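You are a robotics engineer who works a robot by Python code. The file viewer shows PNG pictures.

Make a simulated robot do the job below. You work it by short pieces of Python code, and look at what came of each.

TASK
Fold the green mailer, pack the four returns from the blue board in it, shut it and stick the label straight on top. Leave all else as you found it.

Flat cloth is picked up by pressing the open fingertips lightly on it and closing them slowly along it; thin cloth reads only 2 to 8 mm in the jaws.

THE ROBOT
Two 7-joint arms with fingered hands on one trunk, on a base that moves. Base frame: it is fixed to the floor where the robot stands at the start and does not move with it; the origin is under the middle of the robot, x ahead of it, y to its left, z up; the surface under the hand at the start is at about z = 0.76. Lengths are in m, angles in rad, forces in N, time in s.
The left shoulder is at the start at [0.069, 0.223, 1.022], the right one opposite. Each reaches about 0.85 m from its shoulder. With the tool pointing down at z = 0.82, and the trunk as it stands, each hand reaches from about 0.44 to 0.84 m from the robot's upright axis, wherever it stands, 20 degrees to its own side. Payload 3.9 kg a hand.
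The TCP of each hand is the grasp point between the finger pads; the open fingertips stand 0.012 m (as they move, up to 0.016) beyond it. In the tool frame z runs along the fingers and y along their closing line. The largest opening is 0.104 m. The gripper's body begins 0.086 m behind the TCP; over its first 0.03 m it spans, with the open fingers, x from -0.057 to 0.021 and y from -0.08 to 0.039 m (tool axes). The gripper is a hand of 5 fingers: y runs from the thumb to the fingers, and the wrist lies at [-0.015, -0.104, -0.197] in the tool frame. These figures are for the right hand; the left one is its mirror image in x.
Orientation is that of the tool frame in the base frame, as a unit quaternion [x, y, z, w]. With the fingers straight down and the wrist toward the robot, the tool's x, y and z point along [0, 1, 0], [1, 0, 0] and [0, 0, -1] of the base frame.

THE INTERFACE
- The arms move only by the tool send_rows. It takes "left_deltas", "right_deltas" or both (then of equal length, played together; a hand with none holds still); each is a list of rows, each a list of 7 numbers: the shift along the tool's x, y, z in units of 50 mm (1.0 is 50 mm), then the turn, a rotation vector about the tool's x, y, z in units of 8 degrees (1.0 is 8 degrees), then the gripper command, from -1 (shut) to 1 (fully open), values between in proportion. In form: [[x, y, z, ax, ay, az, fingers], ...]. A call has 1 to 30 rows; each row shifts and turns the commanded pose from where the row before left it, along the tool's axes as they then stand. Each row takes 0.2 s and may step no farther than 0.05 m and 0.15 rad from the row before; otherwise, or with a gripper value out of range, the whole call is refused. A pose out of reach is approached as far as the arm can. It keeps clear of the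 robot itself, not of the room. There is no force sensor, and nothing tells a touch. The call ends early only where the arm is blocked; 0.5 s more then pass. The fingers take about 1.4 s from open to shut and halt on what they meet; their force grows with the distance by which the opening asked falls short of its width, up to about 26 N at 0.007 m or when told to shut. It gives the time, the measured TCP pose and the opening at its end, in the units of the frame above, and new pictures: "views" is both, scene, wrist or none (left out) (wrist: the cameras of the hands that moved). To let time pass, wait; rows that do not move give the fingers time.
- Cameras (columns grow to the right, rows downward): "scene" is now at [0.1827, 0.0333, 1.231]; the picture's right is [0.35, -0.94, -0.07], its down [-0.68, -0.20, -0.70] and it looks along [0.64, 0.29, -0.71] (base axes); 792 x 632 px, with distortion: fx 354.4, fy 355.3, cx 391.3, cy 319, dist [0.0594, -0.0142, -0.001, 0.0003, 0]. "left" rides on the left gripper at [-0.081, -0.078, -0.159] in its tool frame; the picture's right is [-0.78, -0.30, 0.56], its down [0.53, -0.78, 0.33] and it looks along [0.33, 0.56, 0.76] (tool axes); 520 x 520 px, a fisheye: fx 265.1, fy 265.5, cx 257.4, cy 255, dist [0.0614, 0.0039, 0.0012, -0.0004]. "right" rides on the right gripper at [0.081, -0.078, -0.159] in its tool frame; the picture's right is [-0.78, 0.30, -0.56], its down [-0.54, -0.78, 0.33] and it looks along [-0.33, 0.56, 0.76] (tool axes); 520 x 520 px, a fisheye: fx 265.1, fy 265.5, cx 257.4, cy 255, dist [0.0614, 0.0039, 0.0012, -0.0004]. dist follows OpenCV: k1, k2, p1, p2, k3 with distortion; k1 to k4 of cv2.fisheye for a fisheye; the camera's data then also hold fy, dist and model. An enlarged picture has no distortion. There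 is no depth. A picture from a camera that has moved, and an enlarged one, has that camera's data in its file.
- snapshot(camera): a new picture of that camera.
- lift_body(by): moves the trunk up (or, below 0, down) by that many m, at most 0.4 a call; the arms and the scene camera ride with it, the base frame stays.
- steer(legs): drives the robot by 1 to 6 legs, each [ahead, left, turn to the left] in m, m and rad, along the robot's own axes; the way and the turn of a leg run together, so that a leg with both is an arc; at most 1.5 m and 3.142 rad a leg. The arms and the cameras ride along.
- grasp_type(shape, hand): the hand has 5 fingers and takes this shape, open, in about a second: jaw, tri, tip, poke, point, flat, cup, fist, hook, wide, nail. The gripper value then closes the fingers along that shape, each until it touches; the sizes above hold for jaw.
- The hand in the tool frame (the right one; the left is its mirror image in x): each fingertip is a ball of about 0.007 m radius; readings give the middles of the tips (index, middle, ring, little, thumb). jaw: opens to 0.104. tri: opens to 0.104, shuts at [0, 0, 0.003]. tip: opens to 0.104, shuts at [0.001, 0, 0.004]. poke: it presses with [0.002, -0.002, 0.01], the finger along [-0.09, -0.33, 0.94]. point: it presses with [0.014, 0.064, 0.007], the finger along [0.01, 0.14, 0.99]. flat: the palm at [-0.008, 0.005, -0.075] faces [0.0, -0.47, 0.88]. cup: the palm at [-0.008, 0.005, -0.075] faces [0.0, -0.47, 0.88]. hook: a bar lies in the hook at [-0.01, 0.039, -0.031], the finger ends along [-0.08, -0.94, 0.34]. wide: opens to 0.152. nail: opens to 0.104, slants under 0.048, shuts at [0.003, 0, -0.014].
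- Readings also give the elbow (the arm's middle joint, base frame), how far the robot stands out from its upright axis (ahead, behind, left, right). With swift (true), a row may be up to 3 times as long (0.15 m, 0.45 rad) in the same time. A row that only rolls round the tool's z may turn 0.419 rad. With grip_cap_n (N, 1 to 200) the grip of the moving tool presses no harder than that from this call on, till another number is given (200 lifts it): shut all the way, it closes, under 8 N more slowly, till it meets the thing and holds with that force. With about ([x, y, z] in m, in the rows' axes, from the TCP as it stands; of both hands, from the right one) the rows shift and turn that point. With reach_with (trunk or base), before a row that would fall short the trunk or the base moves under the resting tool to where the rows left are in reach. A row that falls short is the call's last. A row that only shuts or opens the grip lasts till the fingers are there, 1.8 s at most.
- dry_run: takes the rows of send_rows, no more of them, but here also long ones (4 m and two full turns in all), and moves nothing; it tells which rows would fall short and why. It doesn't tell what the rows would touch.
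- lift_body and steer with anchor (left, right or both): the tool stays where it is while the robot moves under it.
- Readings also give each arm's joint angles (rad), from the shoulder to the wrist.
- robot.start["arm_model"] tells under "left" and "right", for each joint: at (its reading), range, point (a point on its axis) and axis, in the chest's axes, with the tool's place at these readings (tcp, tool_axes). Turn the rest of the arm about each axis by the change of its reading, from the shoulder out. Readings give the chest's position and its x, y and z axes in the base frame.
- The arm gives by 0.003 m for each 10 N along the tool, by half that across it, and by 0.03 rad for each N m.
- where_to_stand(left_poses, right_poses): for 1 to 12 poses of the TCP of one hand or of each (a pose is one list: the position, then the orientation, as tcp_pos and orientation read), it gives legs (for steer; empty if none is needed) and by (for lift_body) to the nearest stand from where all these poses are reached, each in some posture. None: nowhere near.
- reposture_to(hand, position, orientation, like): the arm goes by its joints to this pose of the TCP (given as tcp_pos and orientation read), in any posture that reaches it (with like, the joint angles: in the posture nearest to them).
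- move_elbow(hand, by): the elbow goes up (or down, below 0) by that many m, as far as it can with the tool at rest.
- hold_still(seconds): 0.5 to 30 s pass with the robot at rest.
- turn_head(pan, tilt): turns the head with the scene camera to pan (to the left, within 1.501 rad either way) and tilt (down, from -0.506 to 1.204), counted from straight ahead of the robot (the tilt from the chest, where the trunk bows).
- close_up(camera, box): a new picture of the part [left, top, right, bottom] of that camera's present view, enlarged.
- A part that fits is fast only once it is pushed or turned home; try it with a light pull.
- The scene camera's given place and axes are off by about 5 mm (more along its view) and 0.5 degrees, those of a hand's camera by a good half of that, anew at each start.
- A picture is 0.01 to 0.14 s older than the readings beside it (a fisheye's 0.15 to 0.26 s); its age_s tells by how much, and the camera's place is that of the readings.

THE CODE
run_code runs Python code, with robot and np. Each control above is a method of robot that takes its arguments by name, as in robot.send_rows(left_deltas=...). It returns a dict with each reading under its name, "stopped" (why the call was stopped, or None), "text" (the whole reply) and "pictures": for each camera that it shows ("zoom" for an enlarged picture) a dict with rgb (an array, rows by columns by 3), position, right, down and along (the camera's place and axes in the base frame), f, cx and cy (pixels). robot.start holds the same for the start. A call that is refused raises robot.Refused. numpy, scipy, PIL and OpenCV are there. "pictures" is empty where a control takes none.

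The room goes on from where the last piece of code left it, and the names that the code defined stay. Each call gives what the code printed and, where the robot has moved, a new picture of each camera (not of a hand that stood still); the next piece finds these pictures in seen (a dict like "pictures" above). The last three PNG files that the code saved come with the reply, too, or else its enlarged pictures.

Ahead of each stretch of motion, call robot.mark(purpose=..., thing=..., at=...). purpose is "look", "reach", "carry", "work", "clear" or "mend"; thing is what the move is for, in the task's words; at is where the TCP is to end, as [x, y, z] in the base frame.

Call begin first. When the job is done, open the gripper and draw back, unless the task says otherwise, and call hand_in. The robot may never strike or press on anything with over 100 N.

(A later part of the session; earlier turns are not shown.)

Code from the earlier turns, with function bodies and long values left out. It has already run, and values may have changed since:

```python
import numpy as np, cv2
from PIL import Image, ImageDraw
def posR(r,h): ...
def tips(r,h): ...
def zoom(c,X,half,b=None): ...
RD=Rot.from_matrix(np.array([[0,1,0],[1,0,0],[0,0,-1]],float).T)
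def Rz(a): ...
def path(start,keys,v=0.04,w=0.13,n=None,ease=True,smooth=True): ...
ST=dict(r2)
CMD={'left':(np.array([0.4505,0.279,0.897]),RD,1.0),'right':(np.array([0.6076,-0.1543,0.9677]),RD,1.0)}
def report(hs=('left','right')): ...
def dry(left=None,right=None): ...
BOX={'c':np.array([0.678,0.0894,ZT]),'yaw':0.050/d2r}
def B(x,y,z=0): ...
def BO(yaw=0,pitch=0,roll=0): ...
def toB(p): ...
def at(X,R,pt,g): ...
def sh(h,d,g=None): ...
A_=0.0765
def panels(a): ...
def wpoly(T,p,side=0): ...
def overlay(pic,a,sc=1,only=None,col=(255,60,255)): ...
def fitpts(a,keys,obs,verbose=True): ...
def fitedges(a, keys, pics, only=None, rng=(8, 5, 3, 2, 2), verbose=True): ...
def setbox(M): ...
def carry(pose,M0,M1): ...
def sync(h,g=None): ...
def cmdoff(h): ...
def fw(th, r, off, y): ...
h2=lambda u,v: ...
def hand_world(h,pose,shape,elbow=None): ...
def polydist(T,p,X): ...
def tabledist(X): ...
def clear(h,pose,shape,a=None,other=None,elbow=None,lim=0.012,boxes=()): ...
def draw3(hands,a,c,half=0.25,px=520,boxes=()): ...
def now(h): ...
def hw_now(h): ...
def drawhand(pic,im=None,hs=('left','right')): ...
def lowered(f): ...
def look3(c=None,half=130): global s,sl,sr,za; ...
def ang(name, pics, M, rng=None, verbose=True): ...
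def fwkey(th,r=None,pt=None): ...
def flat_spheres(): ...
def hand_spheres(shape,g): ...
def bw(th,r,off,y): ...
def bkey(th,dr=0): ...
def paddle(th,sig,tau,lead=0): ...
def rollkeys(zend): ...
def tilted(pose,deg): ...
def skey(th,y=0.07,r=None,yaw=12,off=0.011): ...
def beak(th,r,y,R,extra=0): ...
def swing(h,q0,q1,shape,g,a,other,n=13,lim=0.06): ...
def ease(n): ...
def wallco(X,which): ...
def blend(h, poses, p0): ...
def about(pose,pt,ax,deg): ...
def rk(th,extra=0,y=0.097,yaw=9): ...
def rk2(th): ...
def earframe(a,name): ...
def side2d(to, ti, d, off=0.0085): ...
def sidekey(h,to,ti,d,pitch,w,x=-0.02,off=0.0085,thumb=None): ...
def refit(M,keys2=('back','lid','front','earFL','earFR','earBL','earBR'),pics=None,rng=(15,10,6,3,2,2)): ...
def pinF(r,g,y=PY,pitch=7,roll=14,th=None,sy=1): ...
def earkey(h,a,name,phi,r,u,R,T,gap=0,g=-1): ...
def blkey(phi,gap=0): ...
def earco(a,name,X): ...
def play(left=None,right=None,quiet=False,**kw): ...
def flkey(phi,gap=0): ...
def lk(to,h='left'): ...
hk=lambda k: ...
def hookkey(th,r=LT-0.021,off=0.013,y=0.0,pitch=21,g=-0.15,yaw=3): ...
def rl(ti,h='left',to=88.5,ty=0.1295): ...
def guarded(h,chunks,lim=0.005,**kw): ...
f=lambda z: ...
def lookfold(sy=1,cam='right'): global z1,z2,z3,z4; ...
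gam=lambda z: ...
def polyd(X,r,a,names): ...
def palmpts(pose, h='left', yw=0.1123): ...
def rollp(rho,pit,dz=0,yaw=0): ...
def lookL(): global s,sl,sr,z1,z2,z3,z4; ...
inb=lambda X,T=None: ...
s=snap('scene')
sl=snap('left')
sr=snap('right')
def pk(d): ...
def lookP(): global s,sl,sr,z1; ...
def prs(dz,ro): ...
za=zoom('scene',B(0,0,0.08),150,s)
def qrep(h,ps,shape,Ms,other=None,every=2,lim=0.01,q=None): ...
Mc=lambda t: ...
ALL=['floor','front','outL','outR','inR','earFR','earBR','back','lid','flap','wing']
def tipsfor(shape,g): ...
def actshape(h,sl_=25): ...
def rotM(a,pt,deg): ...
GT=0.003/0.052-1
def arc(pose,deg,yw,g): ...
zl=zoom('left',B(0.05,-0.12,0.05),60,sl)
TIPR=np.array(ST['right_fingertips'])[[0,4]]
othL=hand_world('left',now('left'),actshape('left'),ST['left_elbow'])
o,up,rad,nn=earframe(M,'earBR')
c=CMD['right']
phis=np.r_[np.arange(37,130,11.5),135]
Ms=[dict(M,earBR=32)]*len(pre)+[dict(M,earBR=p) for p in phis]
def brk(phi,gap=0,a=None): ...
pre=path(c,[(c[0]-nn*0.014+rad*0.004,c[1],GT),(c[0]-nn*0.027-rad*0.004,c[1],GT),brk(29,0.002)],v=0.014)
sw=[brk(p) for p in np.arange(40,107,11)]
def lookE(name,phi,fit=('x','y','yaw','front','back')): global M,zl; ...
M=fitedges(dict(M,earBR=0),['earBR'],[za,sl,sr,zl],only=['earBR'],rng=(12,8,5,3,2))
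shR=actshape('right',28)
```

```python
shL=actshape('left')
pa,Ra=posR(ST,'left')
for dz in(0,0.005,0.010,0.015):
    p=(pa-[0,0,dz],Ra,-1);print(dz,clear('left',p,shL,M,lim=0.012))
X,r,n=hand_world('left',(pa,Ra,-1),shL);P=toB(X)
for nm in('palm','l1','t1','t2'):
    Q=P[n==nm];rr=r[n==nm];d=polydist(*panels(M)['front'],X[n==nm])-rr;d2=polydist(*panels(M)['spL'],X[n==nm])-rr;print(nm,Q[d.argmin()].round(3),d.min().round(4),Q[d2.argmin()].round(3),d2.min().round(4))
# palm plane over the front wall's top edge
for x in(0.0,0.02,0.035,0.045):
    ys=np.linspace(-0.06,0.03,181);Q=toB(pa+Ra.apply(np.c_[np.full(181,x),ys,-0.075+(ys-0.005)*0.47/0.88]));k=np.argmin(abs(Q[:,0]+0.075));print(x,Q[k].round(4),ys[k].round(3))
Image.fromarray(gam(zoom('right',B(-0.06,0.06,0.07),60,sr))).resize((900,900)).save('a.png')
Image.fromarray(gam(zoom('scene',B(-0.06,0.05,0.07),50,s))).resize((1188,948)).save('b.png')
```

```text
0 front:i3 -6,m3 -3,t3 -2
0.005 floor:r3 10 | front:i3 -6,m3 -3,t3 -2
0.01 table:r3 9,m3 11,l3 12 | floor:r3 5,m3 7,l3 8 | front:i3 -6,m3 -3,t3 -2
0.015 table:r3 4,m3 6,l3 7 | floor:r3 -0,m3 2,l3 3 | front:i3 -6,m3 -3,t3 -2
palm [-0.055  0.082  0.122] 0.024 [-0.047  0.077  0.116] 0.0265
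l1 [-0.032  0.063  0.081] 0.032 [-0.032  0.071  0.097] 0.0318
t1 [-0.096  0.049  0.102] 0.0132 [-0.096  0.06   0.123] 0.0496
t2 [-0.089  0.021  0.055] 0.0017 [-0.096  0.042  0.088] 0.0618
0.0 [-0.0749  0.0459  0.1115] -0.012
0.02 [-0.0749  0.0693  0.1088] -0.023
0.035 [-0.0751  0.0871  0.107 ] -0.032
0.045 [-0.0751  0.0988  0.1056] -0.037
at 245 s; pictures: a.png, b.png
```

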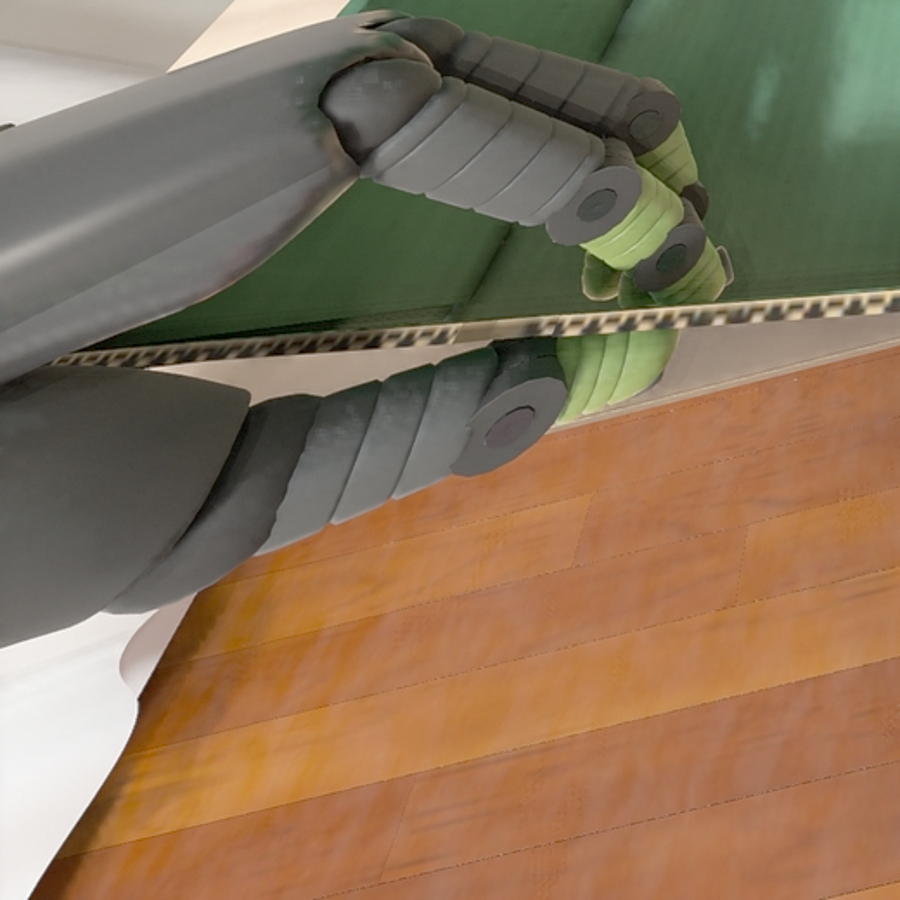

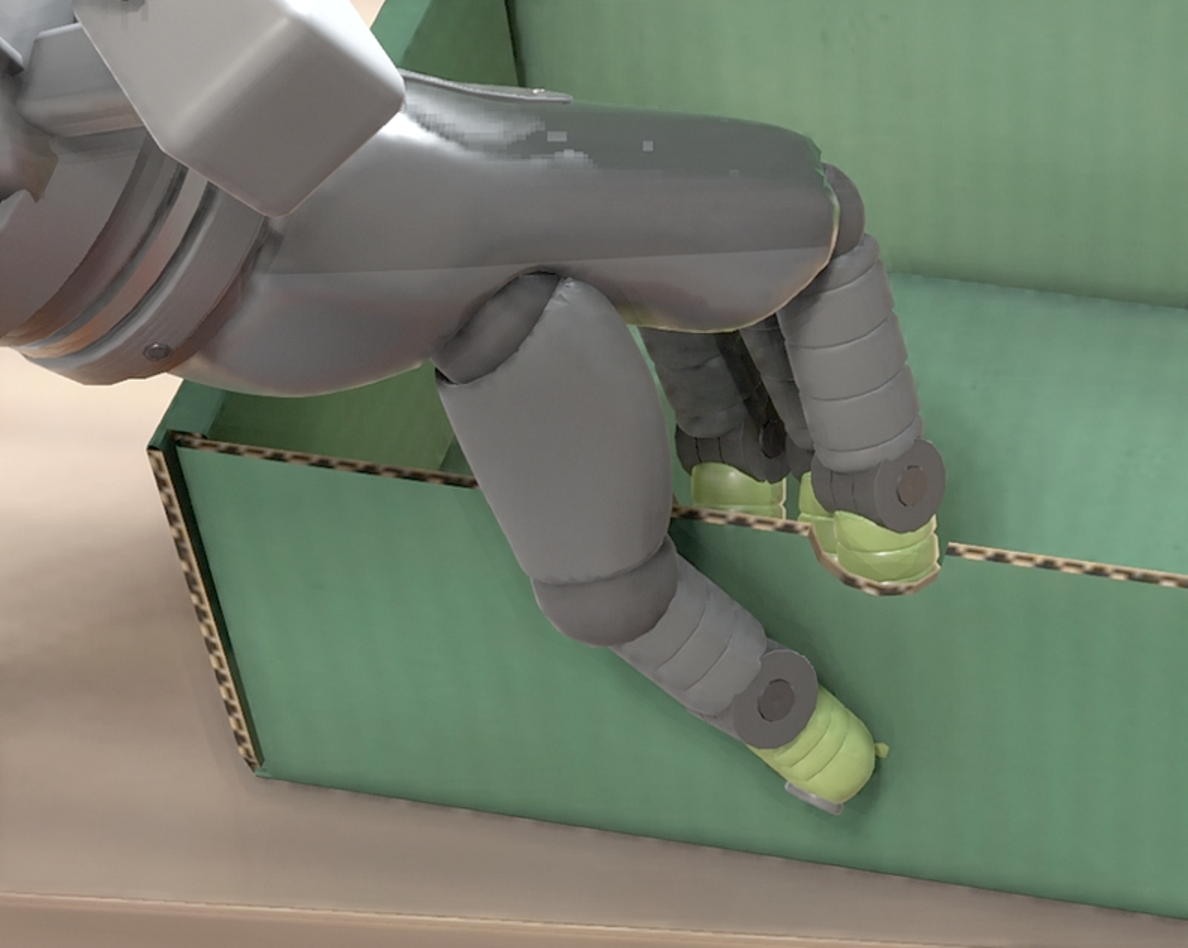

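```python
TIPR=np.array(ST['right_fingertips'])[[0,4]];othL=hand_world('left',now('left'),shL,ST['left_elbow'])
def brk(phi,gap=0,a=None,r=None):
    I=lambda ys:np.interp(phi,[5,100,160],ys)
    return earkey('right',a or M,'earBR',phi,r or I([0.051,0.052,0.058]),0.027,BO(I([14,-12,-35]),I([2,3,0]),I([51,48,45])),TIPR,gap=gap,g=GT)
c=CMD['right'];o,up,rad,nn=earframe(M,'earBR')
def ek(r,n,yw,ro=50): return at(o+up*0.028+rad*r+nn*n,BO(yw,2,ro),TIPR.mean(0),GT)
pre=path(c,[ek(0.05,0.058,-8),ek(0.088,0.030,2),ek(0.095,-0.004,10),ek(0.078,-0.027,14),ek(0.056,-0.024,14,51)],v=0.024)
phis=np.r_[np.arange(12,107,11.5)]
sw=[brk(p) for p in phis]
Ms=[M]*len(pre)+[dict(M,earBR=p) for p in phis]
qR=qrep('right',pre+sw,shR,Ms,other=othL,every=1,lim=0.014)
for p,a in list(zip(pre+sw,Ms))[:len(pre)+2]: print(round(a['earBR']),earco(a,'earBR',p[0]+p[1].apply(TIPR)).round(3).tolist())
t=dry(right=pre+sw)
```

```text
0 [0.427 0.046 0.796] [ 1.06  0.52 -0.93  1.74  0.41 -0.99  1.71] e0 
1 [0.419 0.026 0.798] [ 1.07  0.62 -0.93  1.74  0.6  -0.85  1.57] e0 
2 [0.42  0.005 0.798] [ 1.1   0.69 -0.95  1.69  0.82 -0.73  1.37] e0 
3 [ 0.429 -0.017  0.797] [ 1.13  0.73 -0.96  1.59  1.08 -0.67  1.11] e0 earBR:i3 14,i2 14
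4 [ 0.441 -0.032  0.796] [ 1.14  0.71 -0.92  1.46  1.34 -0.68  0.78] e0 earBR:i3 13
5 [ 0.462 -0.041  0.794] [ 1.17  0.63 -0.85  1.26  1.54 -0.77  0.47] e0 earBR:i3 14
6 [ 0.485 -0.037  0.792] [ 1.23  0.52 -0.82  1.05  1.63 -0.85  0.27] e0 earBR:t3 14
7 [ 0.495 -0.023  0.792] [ 1.26  0.46 -0.81  0.96  1.65 -0.87  0.2 ] e0 earBR:t3 10
8 [ 0.496 -0.01   0.791] [ 1.26  0.44 -0.83  0.95  1.65 -0.85  0.22] e0 earBR:t3 4,t2 4
9 [ 0.489 -0.003  0.791] [ 1.24  0.47 -0.86  1.05  1.59 -0.8   0.33] e0 earBR:t3 -6,t2 -5
10 [ 0.478 -0.002  0.792] [ 1.21  0.53 -0.89  1.2   1.47 -0.74  0.52] e0 earBR:t3 -3,t2 -2
11 [0.467 0.002 0.793] [ 1.18  0.57 -0.9   1.32  1.32 -0.7   0.72] e0 earBR:t3 -1,t2 0
12 [0.457 0.008 0.794] [ 1.15  0.59 -0.9   1.43  1.15 -0.7   0.92] e0 earBR:t3 -1,t2 3
13 [0.448 0.016 0.795] [ 1.11  0.58 -0.88  1.51  0.97 -0.73  1.1 ] e0 earBR:t3 -1
14 [0.441 0.026 0.796] [ 1.08  0.56 -0.86  1.58  0.81 -0.79  1.25] e0 earBR:t3 -1,i3 5
15 [0.437 0.037 0.796] [ 1.05  0.53 -0.85  1.63  0.67 -0.85  1.38] e0 earBR:t3 -1,i3 3
16 [0.435 0.049 0.796] [ 1.03  0.48 -0.84  1.66  0.54 -0.92  1.47] e0 earBR:t3 -1,i3 0
17 [0.435 0.058 0.796] [ 1.02  0.44 -0.84  1.68  0.43 -0.99  1.56] e0 earBR:i3 -0,t3 1
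12 [[0.022, 0.027, 0.048], [0.023, 0.025, 0.066]]
12 [[0.042, 0.029, 0.051], [0.045, 0.027, 0.068]]
12 [[0.061, 0.029, 0.043], [0.066, 0.027, 0.06]]
12 [[0.079, 0.029, 0.029], [0.084, 0.027, 0.046]]
12 [[0.089, 0.029, 0.013], [0.096, 0.027, 0.029]]
12 [[0.091, 0.029, -0.009], [0.1, 0.027, 0.006]]
12 [[0.08, 0.029, -0.029], [0.089, 0.027, -0.015]]
12 [[0.064, 0.029, -0.034], [0.073, 0.027, -0.019]]
12 [[0.051, 0.029, -0.031], [0.061, 0.027, -0.017]]
12 [[0.046, 0.028, -0.023], [0.056, 0.026, -0.009]]
24 [[0.046, 0.028, -0.022], [0.057, 0.026, -0.008]]
every row is in reach
right fingertips at the last pose, as now bent (base frame): [[0.444, 0.059, 0.795], [0.416, 0.022, 0.821], [0.408, 0.006, 0.815], [0.402, -0.005, 0.81], [0.426, 0.064, 0.794]]
at 245 s; pictures: scene
```

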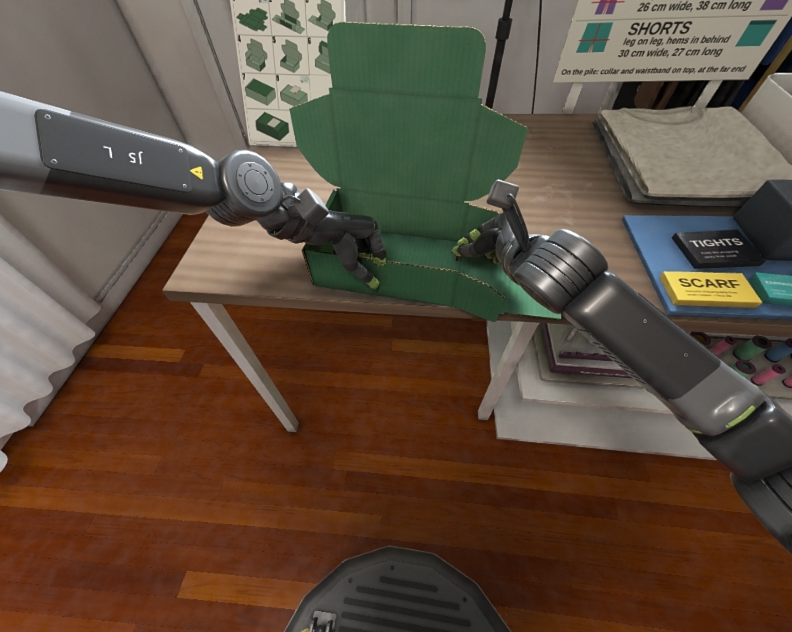

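```python
def brk(phi,gap=0,a=None,r=None):
    I=lambda ys:np.interp(phi,[10,100,160],ys)
    return earkey('right',a or M,'earBR',phi,r or I([0.051,0.052,0.058]),0.027,BO(I([20,-12,-35]),I([0,3,0]),I([51,48,45])),TIPR,gap=gap,g=GT)
pre=path(c,[ek(0.05,0.058,-7),ek(0.088,0.030,4),ek(0.095,-0.004,13),ek(0.078,-0.028,19),ek(0.056,-0.026,20,51)],v=0.024)
sw=[brk(p) for p in phis]
print([clear('right',p,shR,dict(M,earBR=ph),lim=0.0) for p,ph in zip(sw[:4],phis)])
t=dry(right=pre+sw)
if t.startswith('every'):
    robot.mark(purpose='mend',thing='back right ear of the mailer',at=[float(v) for v in pre[-1][0]])
    play(right=pre,quiet=True)
    robot.mark(purpose='work',thing='back right ear of the mailer',at=[float(v) for v in brk(150)[0]])
    play(right=sw)
    print(np.array(ST['right_fingertips'])[[0,4]]);lookE('earBR',104);report(['left'])
```

```text
['earBR:t3 -3,t2 -3', 'earBR:t3 -1', 'earBR:t3 -1', 'earBR:t3 -1']
every row is in reach
right fingertips at the last pose, as now bent (base frame): [[0.444, 0.059, 0.795], [0.416, 0.021, 0.821], [0.407, 0.006, 0.815], [0.401, -0.005, 0.81], [0.426, 0.064, 0.794]]
right pos [0.4346 0.057  0.7974] err mm [-0.2 -1.3  0.9] rot err deg [ 0.  -0.  -0.1] w 0.0037 tip q [1.171, 0.539, -1.061, 1.688, 0.464, -0.915, 1.754] elbow [0.09, -0.2862, 0.8603]
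clock 249.7
[[ 0.0013  0.0077  0.005 ]
 [-0.0004 -0.0097  0.0028]]
{'x': 0.4165, 'y': 0.1738, 'yaw': -4.8973, 'front': 91.6955, 'back': 84.9298} n 700 med mm 1.01
tips r [0.0426 0.0601] angle by tips 104.13549117445979
left pos [0.3415 0.1919 0.7962] err mm [1.7 1.8 8.5] rot err deg [-0.6 -0.7  0.3] w 0.0 jaw q [2.255, 0.602, -2.463, 1.672, -0.483, 0.297, 2.885] elbow [0.1044, 0.4884, 1.136]
at 250 s; pictures: scene, right, a.png, b.png
```

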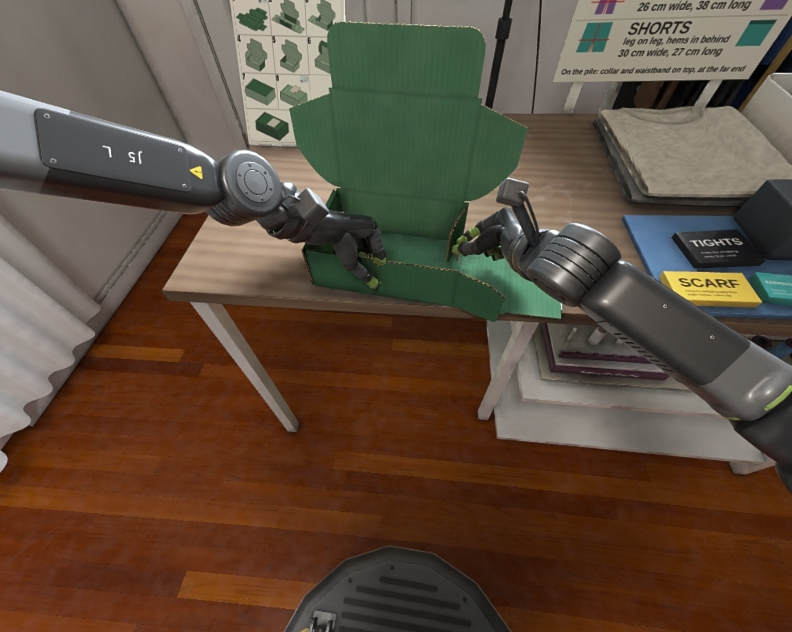

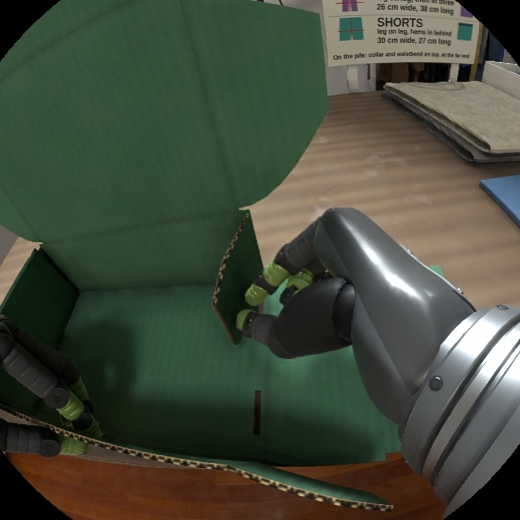

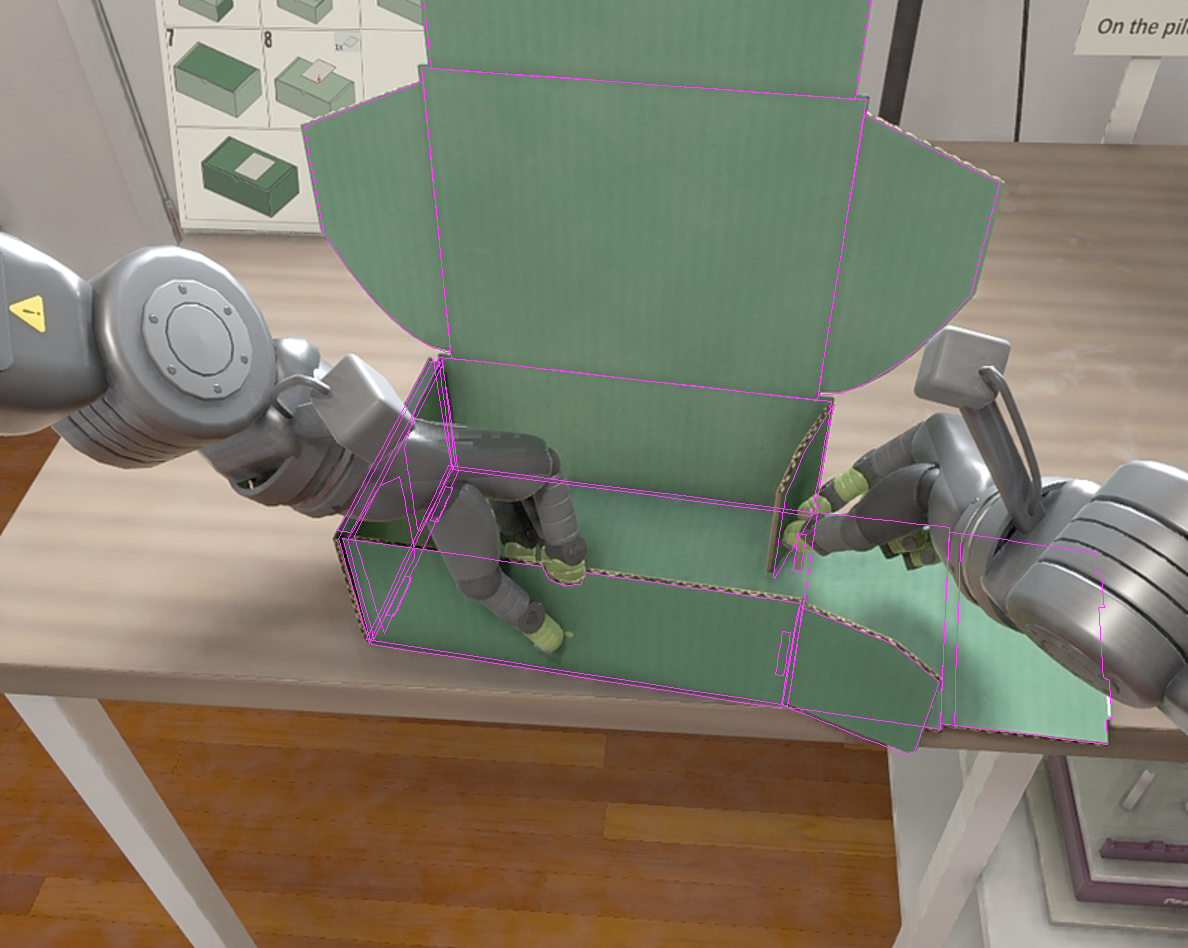

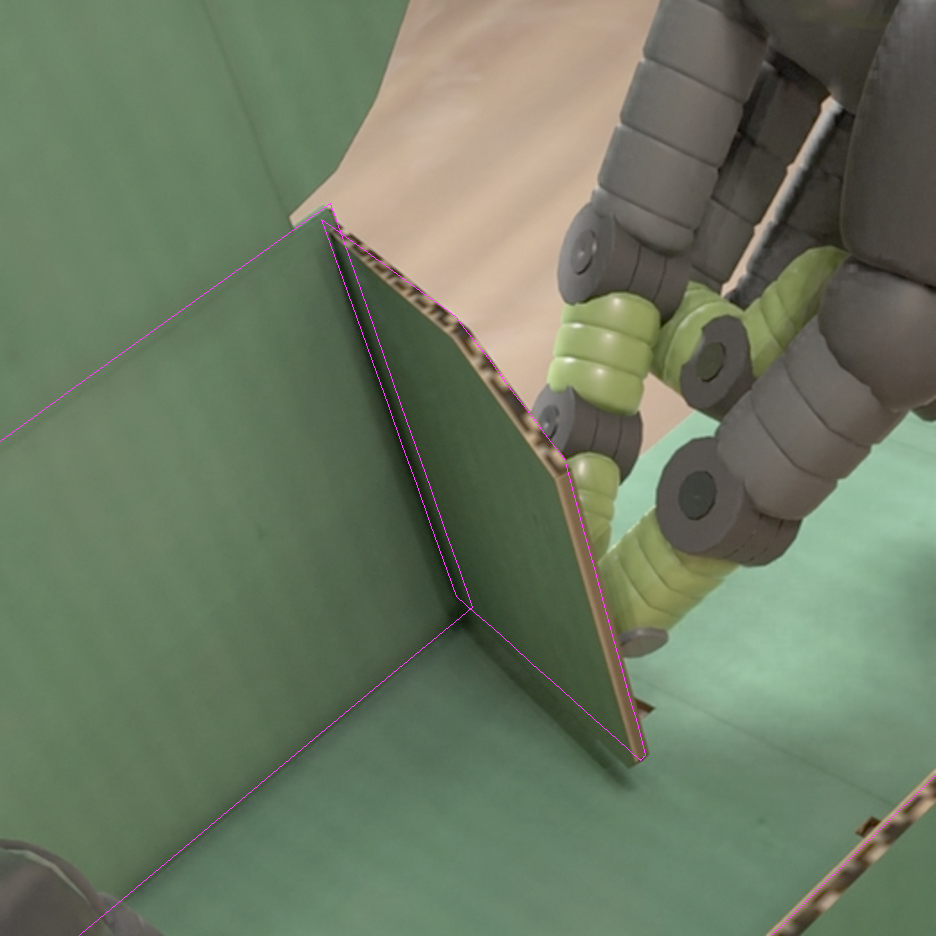

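```python
phis=[113,124,135,144,150,152]
sw=[brk(p) for p in phis]
for p,ph in zip(sw,phis): print(ph,clear('right',p,shR,dict(M,earBR=ph),other=othL,lim=0.008))
play(right=sw)
print(np.array(ST['right_fingertips'])[[0,4]]);lookE('earBR',152);report(['left'])
```

```text
113 earBR:i3 -0,t3 3
124 earBR:i3 0,t3 5
135 earBR:i3 -0,i2 5
144 earBR:i3 -0,i2 4
150 earBR:i3 -0,i2 3
152 earBR:i3 -0,i2 3
right pos [0.4473 0.0973 0.7959] err mm [-1.8  0.7  0.6] rot err deg [-0.2 -0.  -0.1] w 0.0012 tip q [1.19, 0.297, -1.077, 1.6, 0.192, -1.267, 2.019] elbow [0.1188, -0.2153, 0.8522]
clock 251.4
[[ 0.0013  0.0077  0.005 ]
 [-0.0004 -0.0097  0.0028]]
{'x': 0.4171, 'y': 0.1736, 'yaw': -4.644, 'front': 90.4715, 'back': 85.0194} n 579 med mm 0.91
tips r [0.0532 0.0693] angle by tips 149.08394883435267
left pos [0.3418 0.1923 0.7959] err mm [2.  2.2 8.2] rot err deg [-0.4 -0.4  0.4] w 0.0 jaw q [2.255, 0.6, -2.466, 1.674, -0.483, 0.291, 2.889] elbow [0.1043, 0.4856, 1.1348]
at 251 s; pictures: scene, right, a.png, b.png
```

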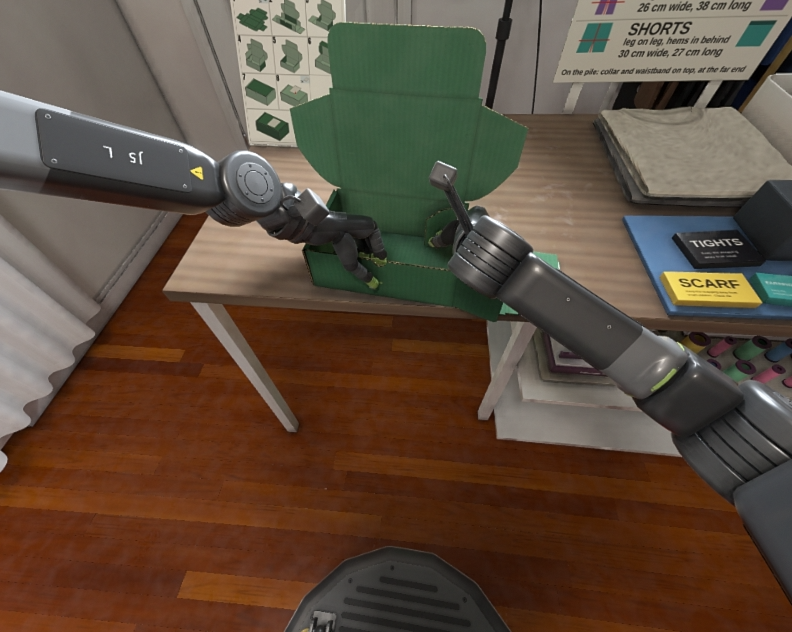

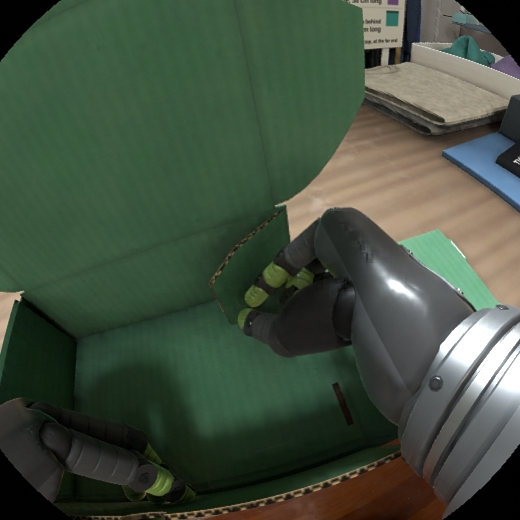

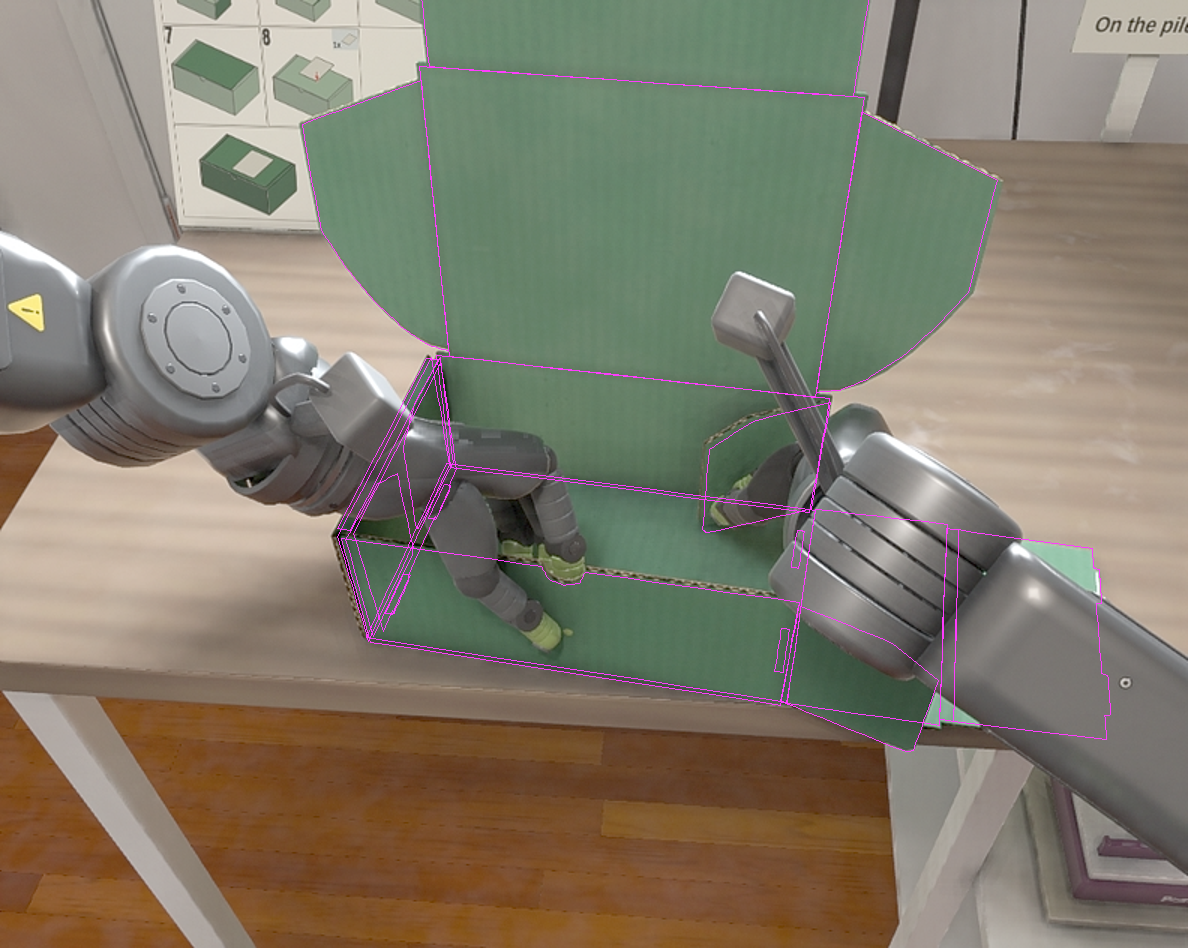

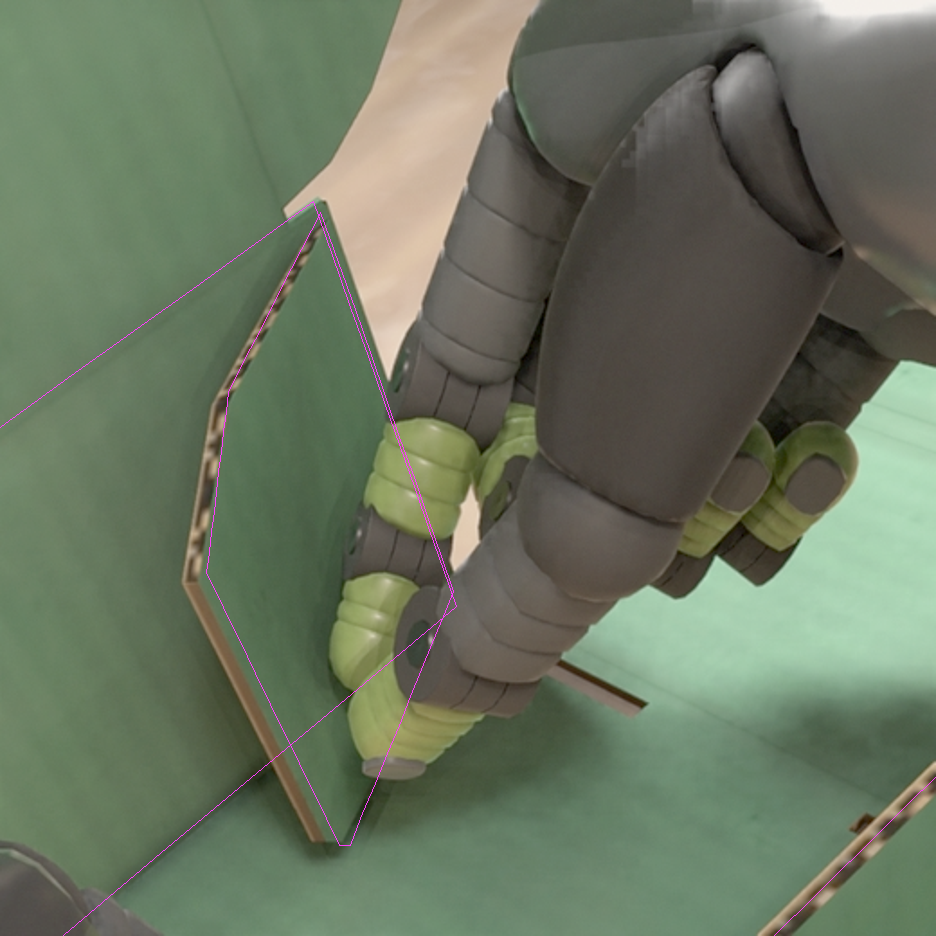

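```python
k=brk(155.5)
back=[brk(p,r=r_) for p,r_ in zip([148,130,110,92,78,68],[0.057,0.055,0.053,0.053,0.057,0.064])]
play(right=[k]*5,quiet=True)
robot.mark(purpose='clear',thing='back right ear of the mailer',at=[float(v) for v in back[-1][0]])
ps=path(k,back,v=0.022)
play(right=ps)
look3(B(0,0,0.08),160);zl=zoom('left',B(0.04,-0.11,0.045),65,sl);zs=zoom('scene',B(0.04,-0.115,0.045),40,s)
M=fitedges(dict(M,earBR=90),['x','y','yaw','front','back'],[za,sl,sr],only=[a for a in ALL if a not in('flap','earBR')],rng=(8,5,3,2));setbox(M)
overlay(dict(zs,rgb=gam(zs)),M,1.5,only=['earBR','back','floor','slot']).save('a.png');overlay(dict(zl,rgb=gam(zl)),M,1.8,only=['earBR','back','slot']).save('b.png')
zr=zoom('right',B(0.04,-0.115,0.045),60,sr);overlay(dict(zr,rgb=gam(zr)),M,1.8,only=['earBR','back','slot']).save('c.png')
print(clear('right',now('right'),shR,M,lim=0.03))
```

```text
right pos [0.4297 0.0203 0.7973] err mm [0.4 0.4 0.9] rot err deg [-0.1 -0.  -0.2] w 0.002 tip q [1.25, 0.698, -1.141, 1.609, 0.951, -0.632, 1.33] elbow [0.0788, -0.3295, 0.8961]
clock 254.7
{'x': 0.4169, 'y': 0.1731, 'yaw': -4.7341, 'front': 90.1003, 'back': 84.8144} n 691 med mm 1.03
table:t3 27,i3 28,l1 28 | earBR:i3 23,t3 25 | outR:t3 23,i3 24,l2 27 | spR:l2 25,l1 25,l3 26 | inR:l2 23,l1 23,l3 26
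at 255 s; pictures: scene, right, a.png, b.png, c.png
```

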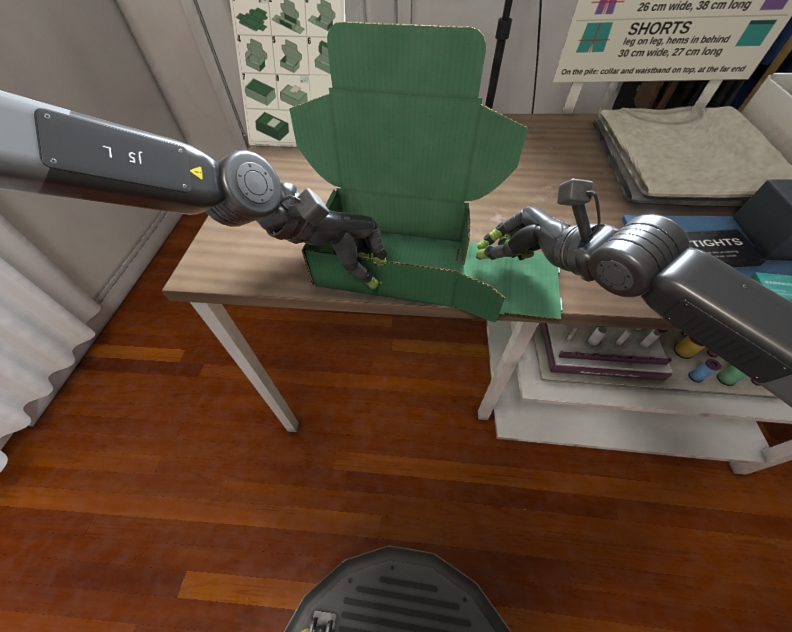

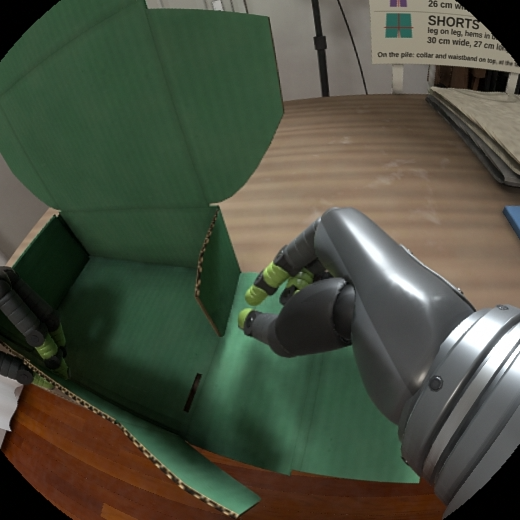

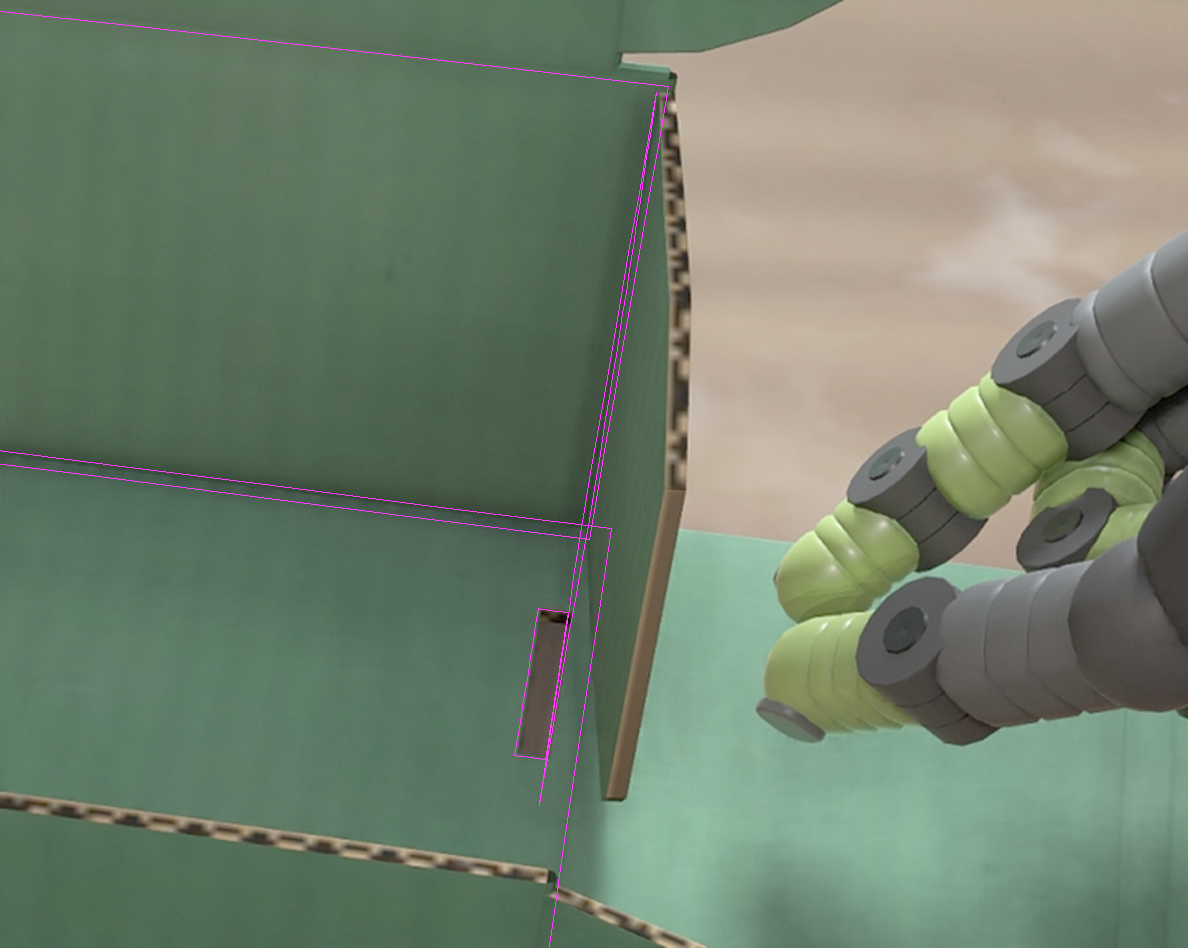

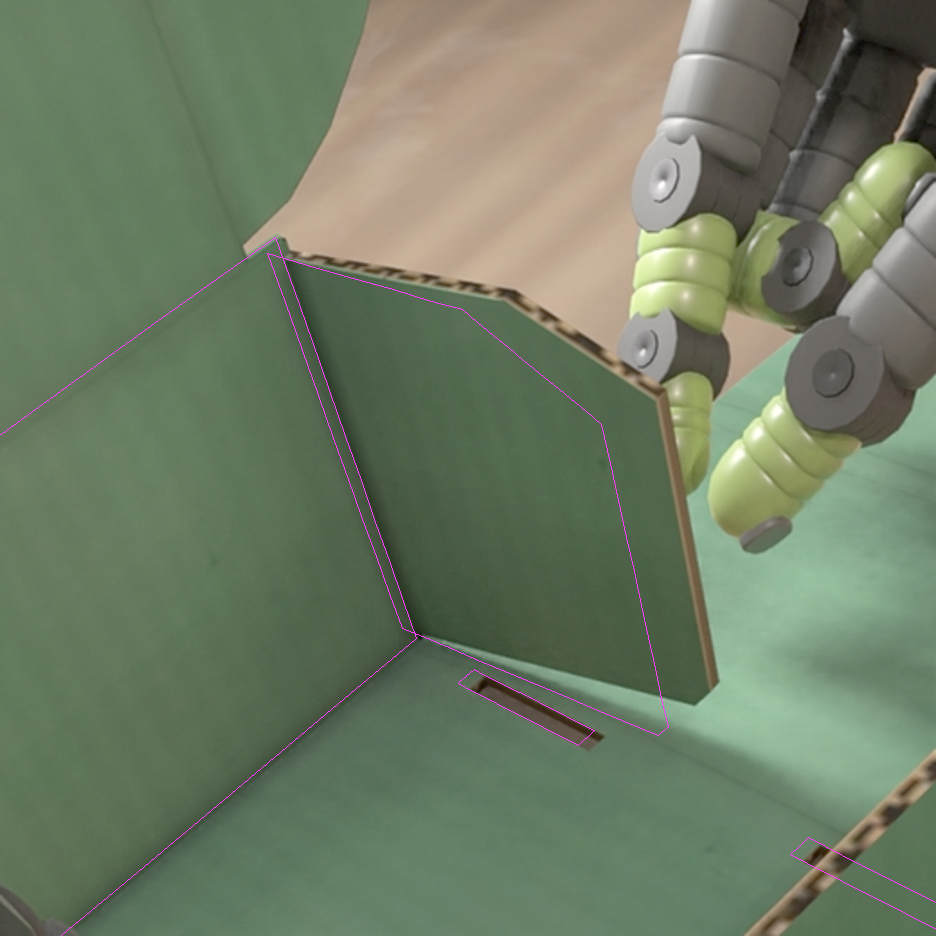

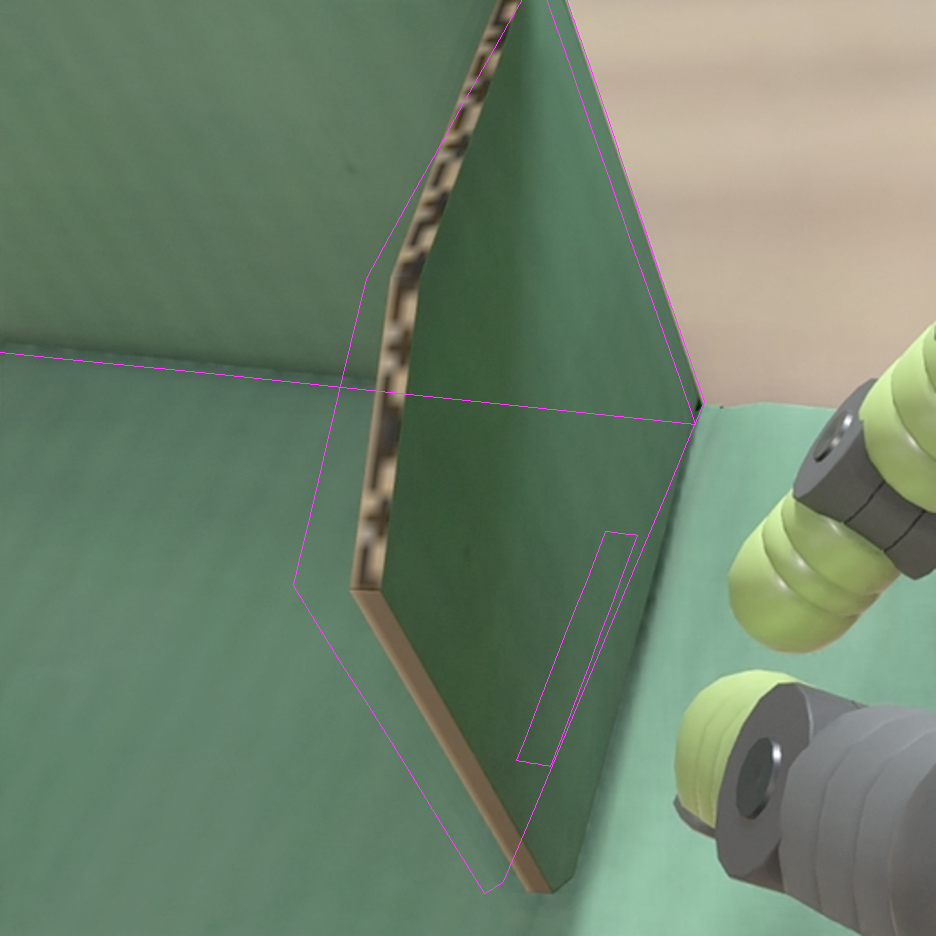

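```python
M['earBR']=83.
print(fitpts(M,['earBR'],[(zs,'earBR',(A_+.060,-.187),hk(1.5)(668,489)),(zs,'earBR',(A_+.005,-.187),hk(1.5)(607,798))])['earBR'])
c=CMD['right']
kend=brk(161.5)
fwd=path(c,[brk(84),brk(105),brk(125),brk(145),kend],v=0.022)
backk=[brk(p,r=r_) for p,r_ in zip([148,128,108,90],[0.057,0.055,0.054,0.058])]
def frk(phi,gap=0,a=None,r=None):
    I=lambda ys:np.interp(phi,[-16,40,100,162],ys)
    return earkey('right',a or M,'earFR',phi,r or I([0.054,0.055,0.055,0.055]),0.027,BO(I([-20,-10,2,14]),0,I([60,50,36,22])),TIPR,gap=gap,g=GT)
tk=lambda x,y,z,yw,ro:at(B(x,y,z),BO(yw,0,ro),TIPR.mean(0),GT)
toF=[tk(-0.015,-0.17,0.032,-8,52),tk(-0.07,-0.212,0.032,-14,57),tk(-0.112,-0.208,0.030,-19,60),frk(-16.5,0.007)]
out=path(kend,backk+toF,v=0.026)
print(clear('right',kend,shR,dict(M,earBR=160),other=othL,lim=0.012))
qR=qrep('right',out[5:],shR,dict(M,earBR=90),other=othL,every=1,lim=0.014)
phis=np.r_[np.arange(-10,160,12.),161]
swF=[frk(p) for p in phis]
qR=qrep('right',swF,shR,[dict(M,earBR=90,earFR=p) for p in phis],other=othL,every=1,lim=0.009,q=qR[-1])
t=dry(right=fwd+out+swF)
```

```text
{'earBR': 82.479} res mm [-0.1  0.  -0.1  1.8]
82.47904456352937
front:palm 11 | earFR:palm 11 | earBR:i3 -1,i2 -0
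0 [0.392 0.005 0.794] [ 1.1   0.77 -1.04  1.81  0.72 -0.7   1.59] e0 
1 [ 0.373 -0.012  0.794] [ 1.03  0.85 -1.    1.9   0.67 -0.68  1.66] e0 inR:l1 14,l2 14
2 [ 0.351 -0.029  0.794] [ 0.93  0.92 -0.94  1.99  0.59 -0.67  1.75] e0 inR:l1 12,l2 12
3 [ 0.328 -0.036  0.794] [ 0.82  0.96 -0.87  2.09  0.48 -0.68  1.87] e0 inR:l1 9,l2 9
4 [ 0.297 -0.033  0.792] [ 0.67  0.97 -0.8   2.21  0.3  -0.74  2.  ] e0 
5 [ 0.288 -0.024  0.791] [ 0.62  0.93 -0.77  2.25  0.2  -0.8   2.06] e0 
6 [0.288 0.002 0.791] [ 0.64  0.83 -0.8   2.25  0.15 -0.89  2.05] e0 earFR:i3 -3,i2 2
7 [0.288 0.02  0.791] [ 0.65  0.77 -0.83  2.25  0.12 -0.94  2.05] e0 earFR:i2 -7,i3 -5
0 [0.3   0.013 0.791] [ 0.7   0.79 -0.83  2.21  0.19 -0.91  2.01] e0 earFR:i3 -8,i2 -8
1 [0.311 0.008 0.791] [ 0.76  0.81 -0.85  2.17  0.29 -0.88  1.95] e0 earFR:i3 -8,i2 -8
2 [0.323 0.005 0.791] [ 0.83  0.82 -0.88  2.12  0.39 -0.86  1.87] e0 earFR:i3 -6,i2 -6
3 [0.336 0.004 0.792] [ 0.9   0.82 -0.91  2.06  0.48 -0.85  1.78] e0 earFR:i3 -2,i2 -2
4 [0.349 0.007 0.792] [ 0.97  0.8  -0.94  2.    0.57 -0.84  1.7 ] e0 earFR:i3 -1,i2 0
5 [0.361 0.013 0.792] [ 1.04  0.77 -0.98  1.93  0.65 -0.85  1.61] e0 earFR:i3 -0,i2 3
6 [0.371 0.021 0.792] [ 1.1   0.73 -1.01  1.87  0.71 -0.88  1.52] e0 earFR:i3 -0,i2 4
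7 [0.379 0.031 0.792] [ 1.16  0.69 -1.04  1.82  0.76 -0.9   1.45] e0 earFR:i3 0,t3 6,i2 6
8 [0.385 0.043 0.792] [ 1.21  0.64 -1.07  1.77  0.8  -0.93  1.38] e0 earFR:i3 -0,t3 3
9 [0.387 0.056 0.792] [ 1.25  0.6  -1.1   1.73  0.82 -0.97  1.33] e0 earFR:t3 -0,i3 0 | earBR:i3 2,i2 2,i1 8
10 [0.388 0.067 0.792] [ 1.28  0.56 -1.12  1.7   0.84 -1.    1.28] e0 earFR:t3 -1,i3 2 | earBR:i2 -6,i1 -6
11 [0.386 0.078 0.793] [ 1.31  0.53 -1.14  1.68  0.85 -1.03  1.24] e0 earFR:t3 -1,t2 2 | earBR:m2 -7,m1 -7,i1 -4
12 [0.383 0.088 0.793] [ 1.34  0.5  -1.17  1.66  0.86 -1.06  1.2 ] e0 front:t2 9 | earFR:t2 -2,t3 -1 | earBR:m1 -8,m2 -3
13 [0.378 0.097 0.793] [ 1.38  0.47 -1.2   1.66  0.87 -1.08  1.18] e0 front:t2 3,t1 6 | earFR:t2 -5,t3 -4 | earBR:r2 -1,r1 -1,m1 4
14 [0.371 0.105 0.793] [ 1.4   0.45 -1.23  1.66  0.88 -1.11  1.16] e0 front:t2 -3 | earFR:t2 -10,t3 -7 | earBR:l1 7,l2 7,r1 7
15 [0.369 0.107 0.793] [ 1.41  0.44 -1.24  1.66  0.88 -1.12  1.15] e0 front:t2 -5 | earFR:t2 -11,t3 -8 | earBR:l1 8,l2 8
every row is in reach
right fingertips at the last pose, as now bent (base frame): [[0.376, 0.111, 0.79], [0.368, 0.081, 0.833], [0.368, 0.062, 0.835], [0.369, 0.049, 0.836], [0.358, 0.107, 0.79]]
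at 255 s; pictures: scene
```

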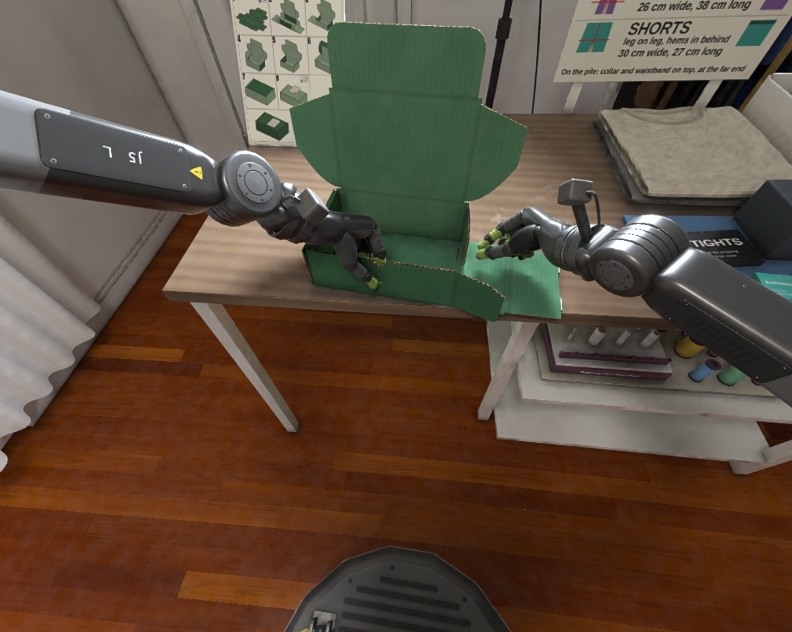

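```python
def parts(pose,shape,a,name,h='right'):
    X,r,n=hand_world(h,pose,shape);d=polydist(*panels(a)[name],X)-r;return d,n,X
for ph in(85,100,115,130,145,161):
    a=dict(M,earBR=90,earFR=ph);res=[]
    for yw in range(-20,51,10):
        for pit in(-14,-7,0,7,14):
            for ro in(12,22,32,42):
                k=earkey('right',a,'earFR',ph,0.053,0.046,BO(yw,pit,ro),TIPR,g=GT)
                X,r,n=hand_world('right',k,shR);P=panels(a)
                dB=(polydist(*P['earBR'],X)-r).min();dF=(polydist(*P['front'],X)-r).min();dE=polydist(*P['earFR'],X)-r
                far=np.linalg.norm(X-k[0],axis=1)>0.022
                res.append((min(dB,dF,dE[far].min()+0.004,0.008)-0.00002*(abs(yw-10)+abs(pit)+abs(ro-30)),yw,pit,ro,round(dB*1e3),round(dF*1e3),round(dE[far].min()*1e3)))
    res.sort(reverse=True);print(ph,[x[1:] for x in res[:5]])
```

```text
85 [(10, 0, 32, 13, 36, 5), (10, 7, 32, 15, 33, 6), (10, 0, 42, 15, 38, 7), (0, 0, 32, 15, 31, 7), (10, 14, 32, 17, 30, 8)]
100 [(-10, 0, 42, 9, 21, 6), (0, 14, 42, 11, 18, 6), (-10, 7, 42, 12, 17, 5), (0, 7, 42, 8, 21, 7), (0, 14, 32, 9, 14, 4)]
115 [(30, 14, 22, 7, 20, 6), (30, 14, 12, 11, 15, 3), (10, 14, 32, 7, 11, 2), (20, 14, 22, 8, 13, 2), (30, 7, 12, 6, 19, 3)]
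130 [(40, 7, 12, 10, 16, 3), (50, 14, 12, 11, 19, 3), (40, 0, 12, 6, 21, 2), (40, 14, 12, 12, 11, 2), (50, 7, 12, 8, 22, 2)]
145 [(50, -14, 22, 7, 25, 6), (50, -14, 12, 17, 22, 3), (50, -7, 12, 16, 19, 2), (50, -7, 22, 5, 23, 6), (50, 0, 22, 5, 20, 5)]
161 [(50, -14, 32, 10, 13, 6), (50, -7, 32, 8, 13, 5), (50, 0, 32, 7, 12, 3), (50, -14, 22, 18, 13, 3), (50, -7, 22, 16, 11, 2)]
at 255 s; pictures: none, as the robot has not moved
```

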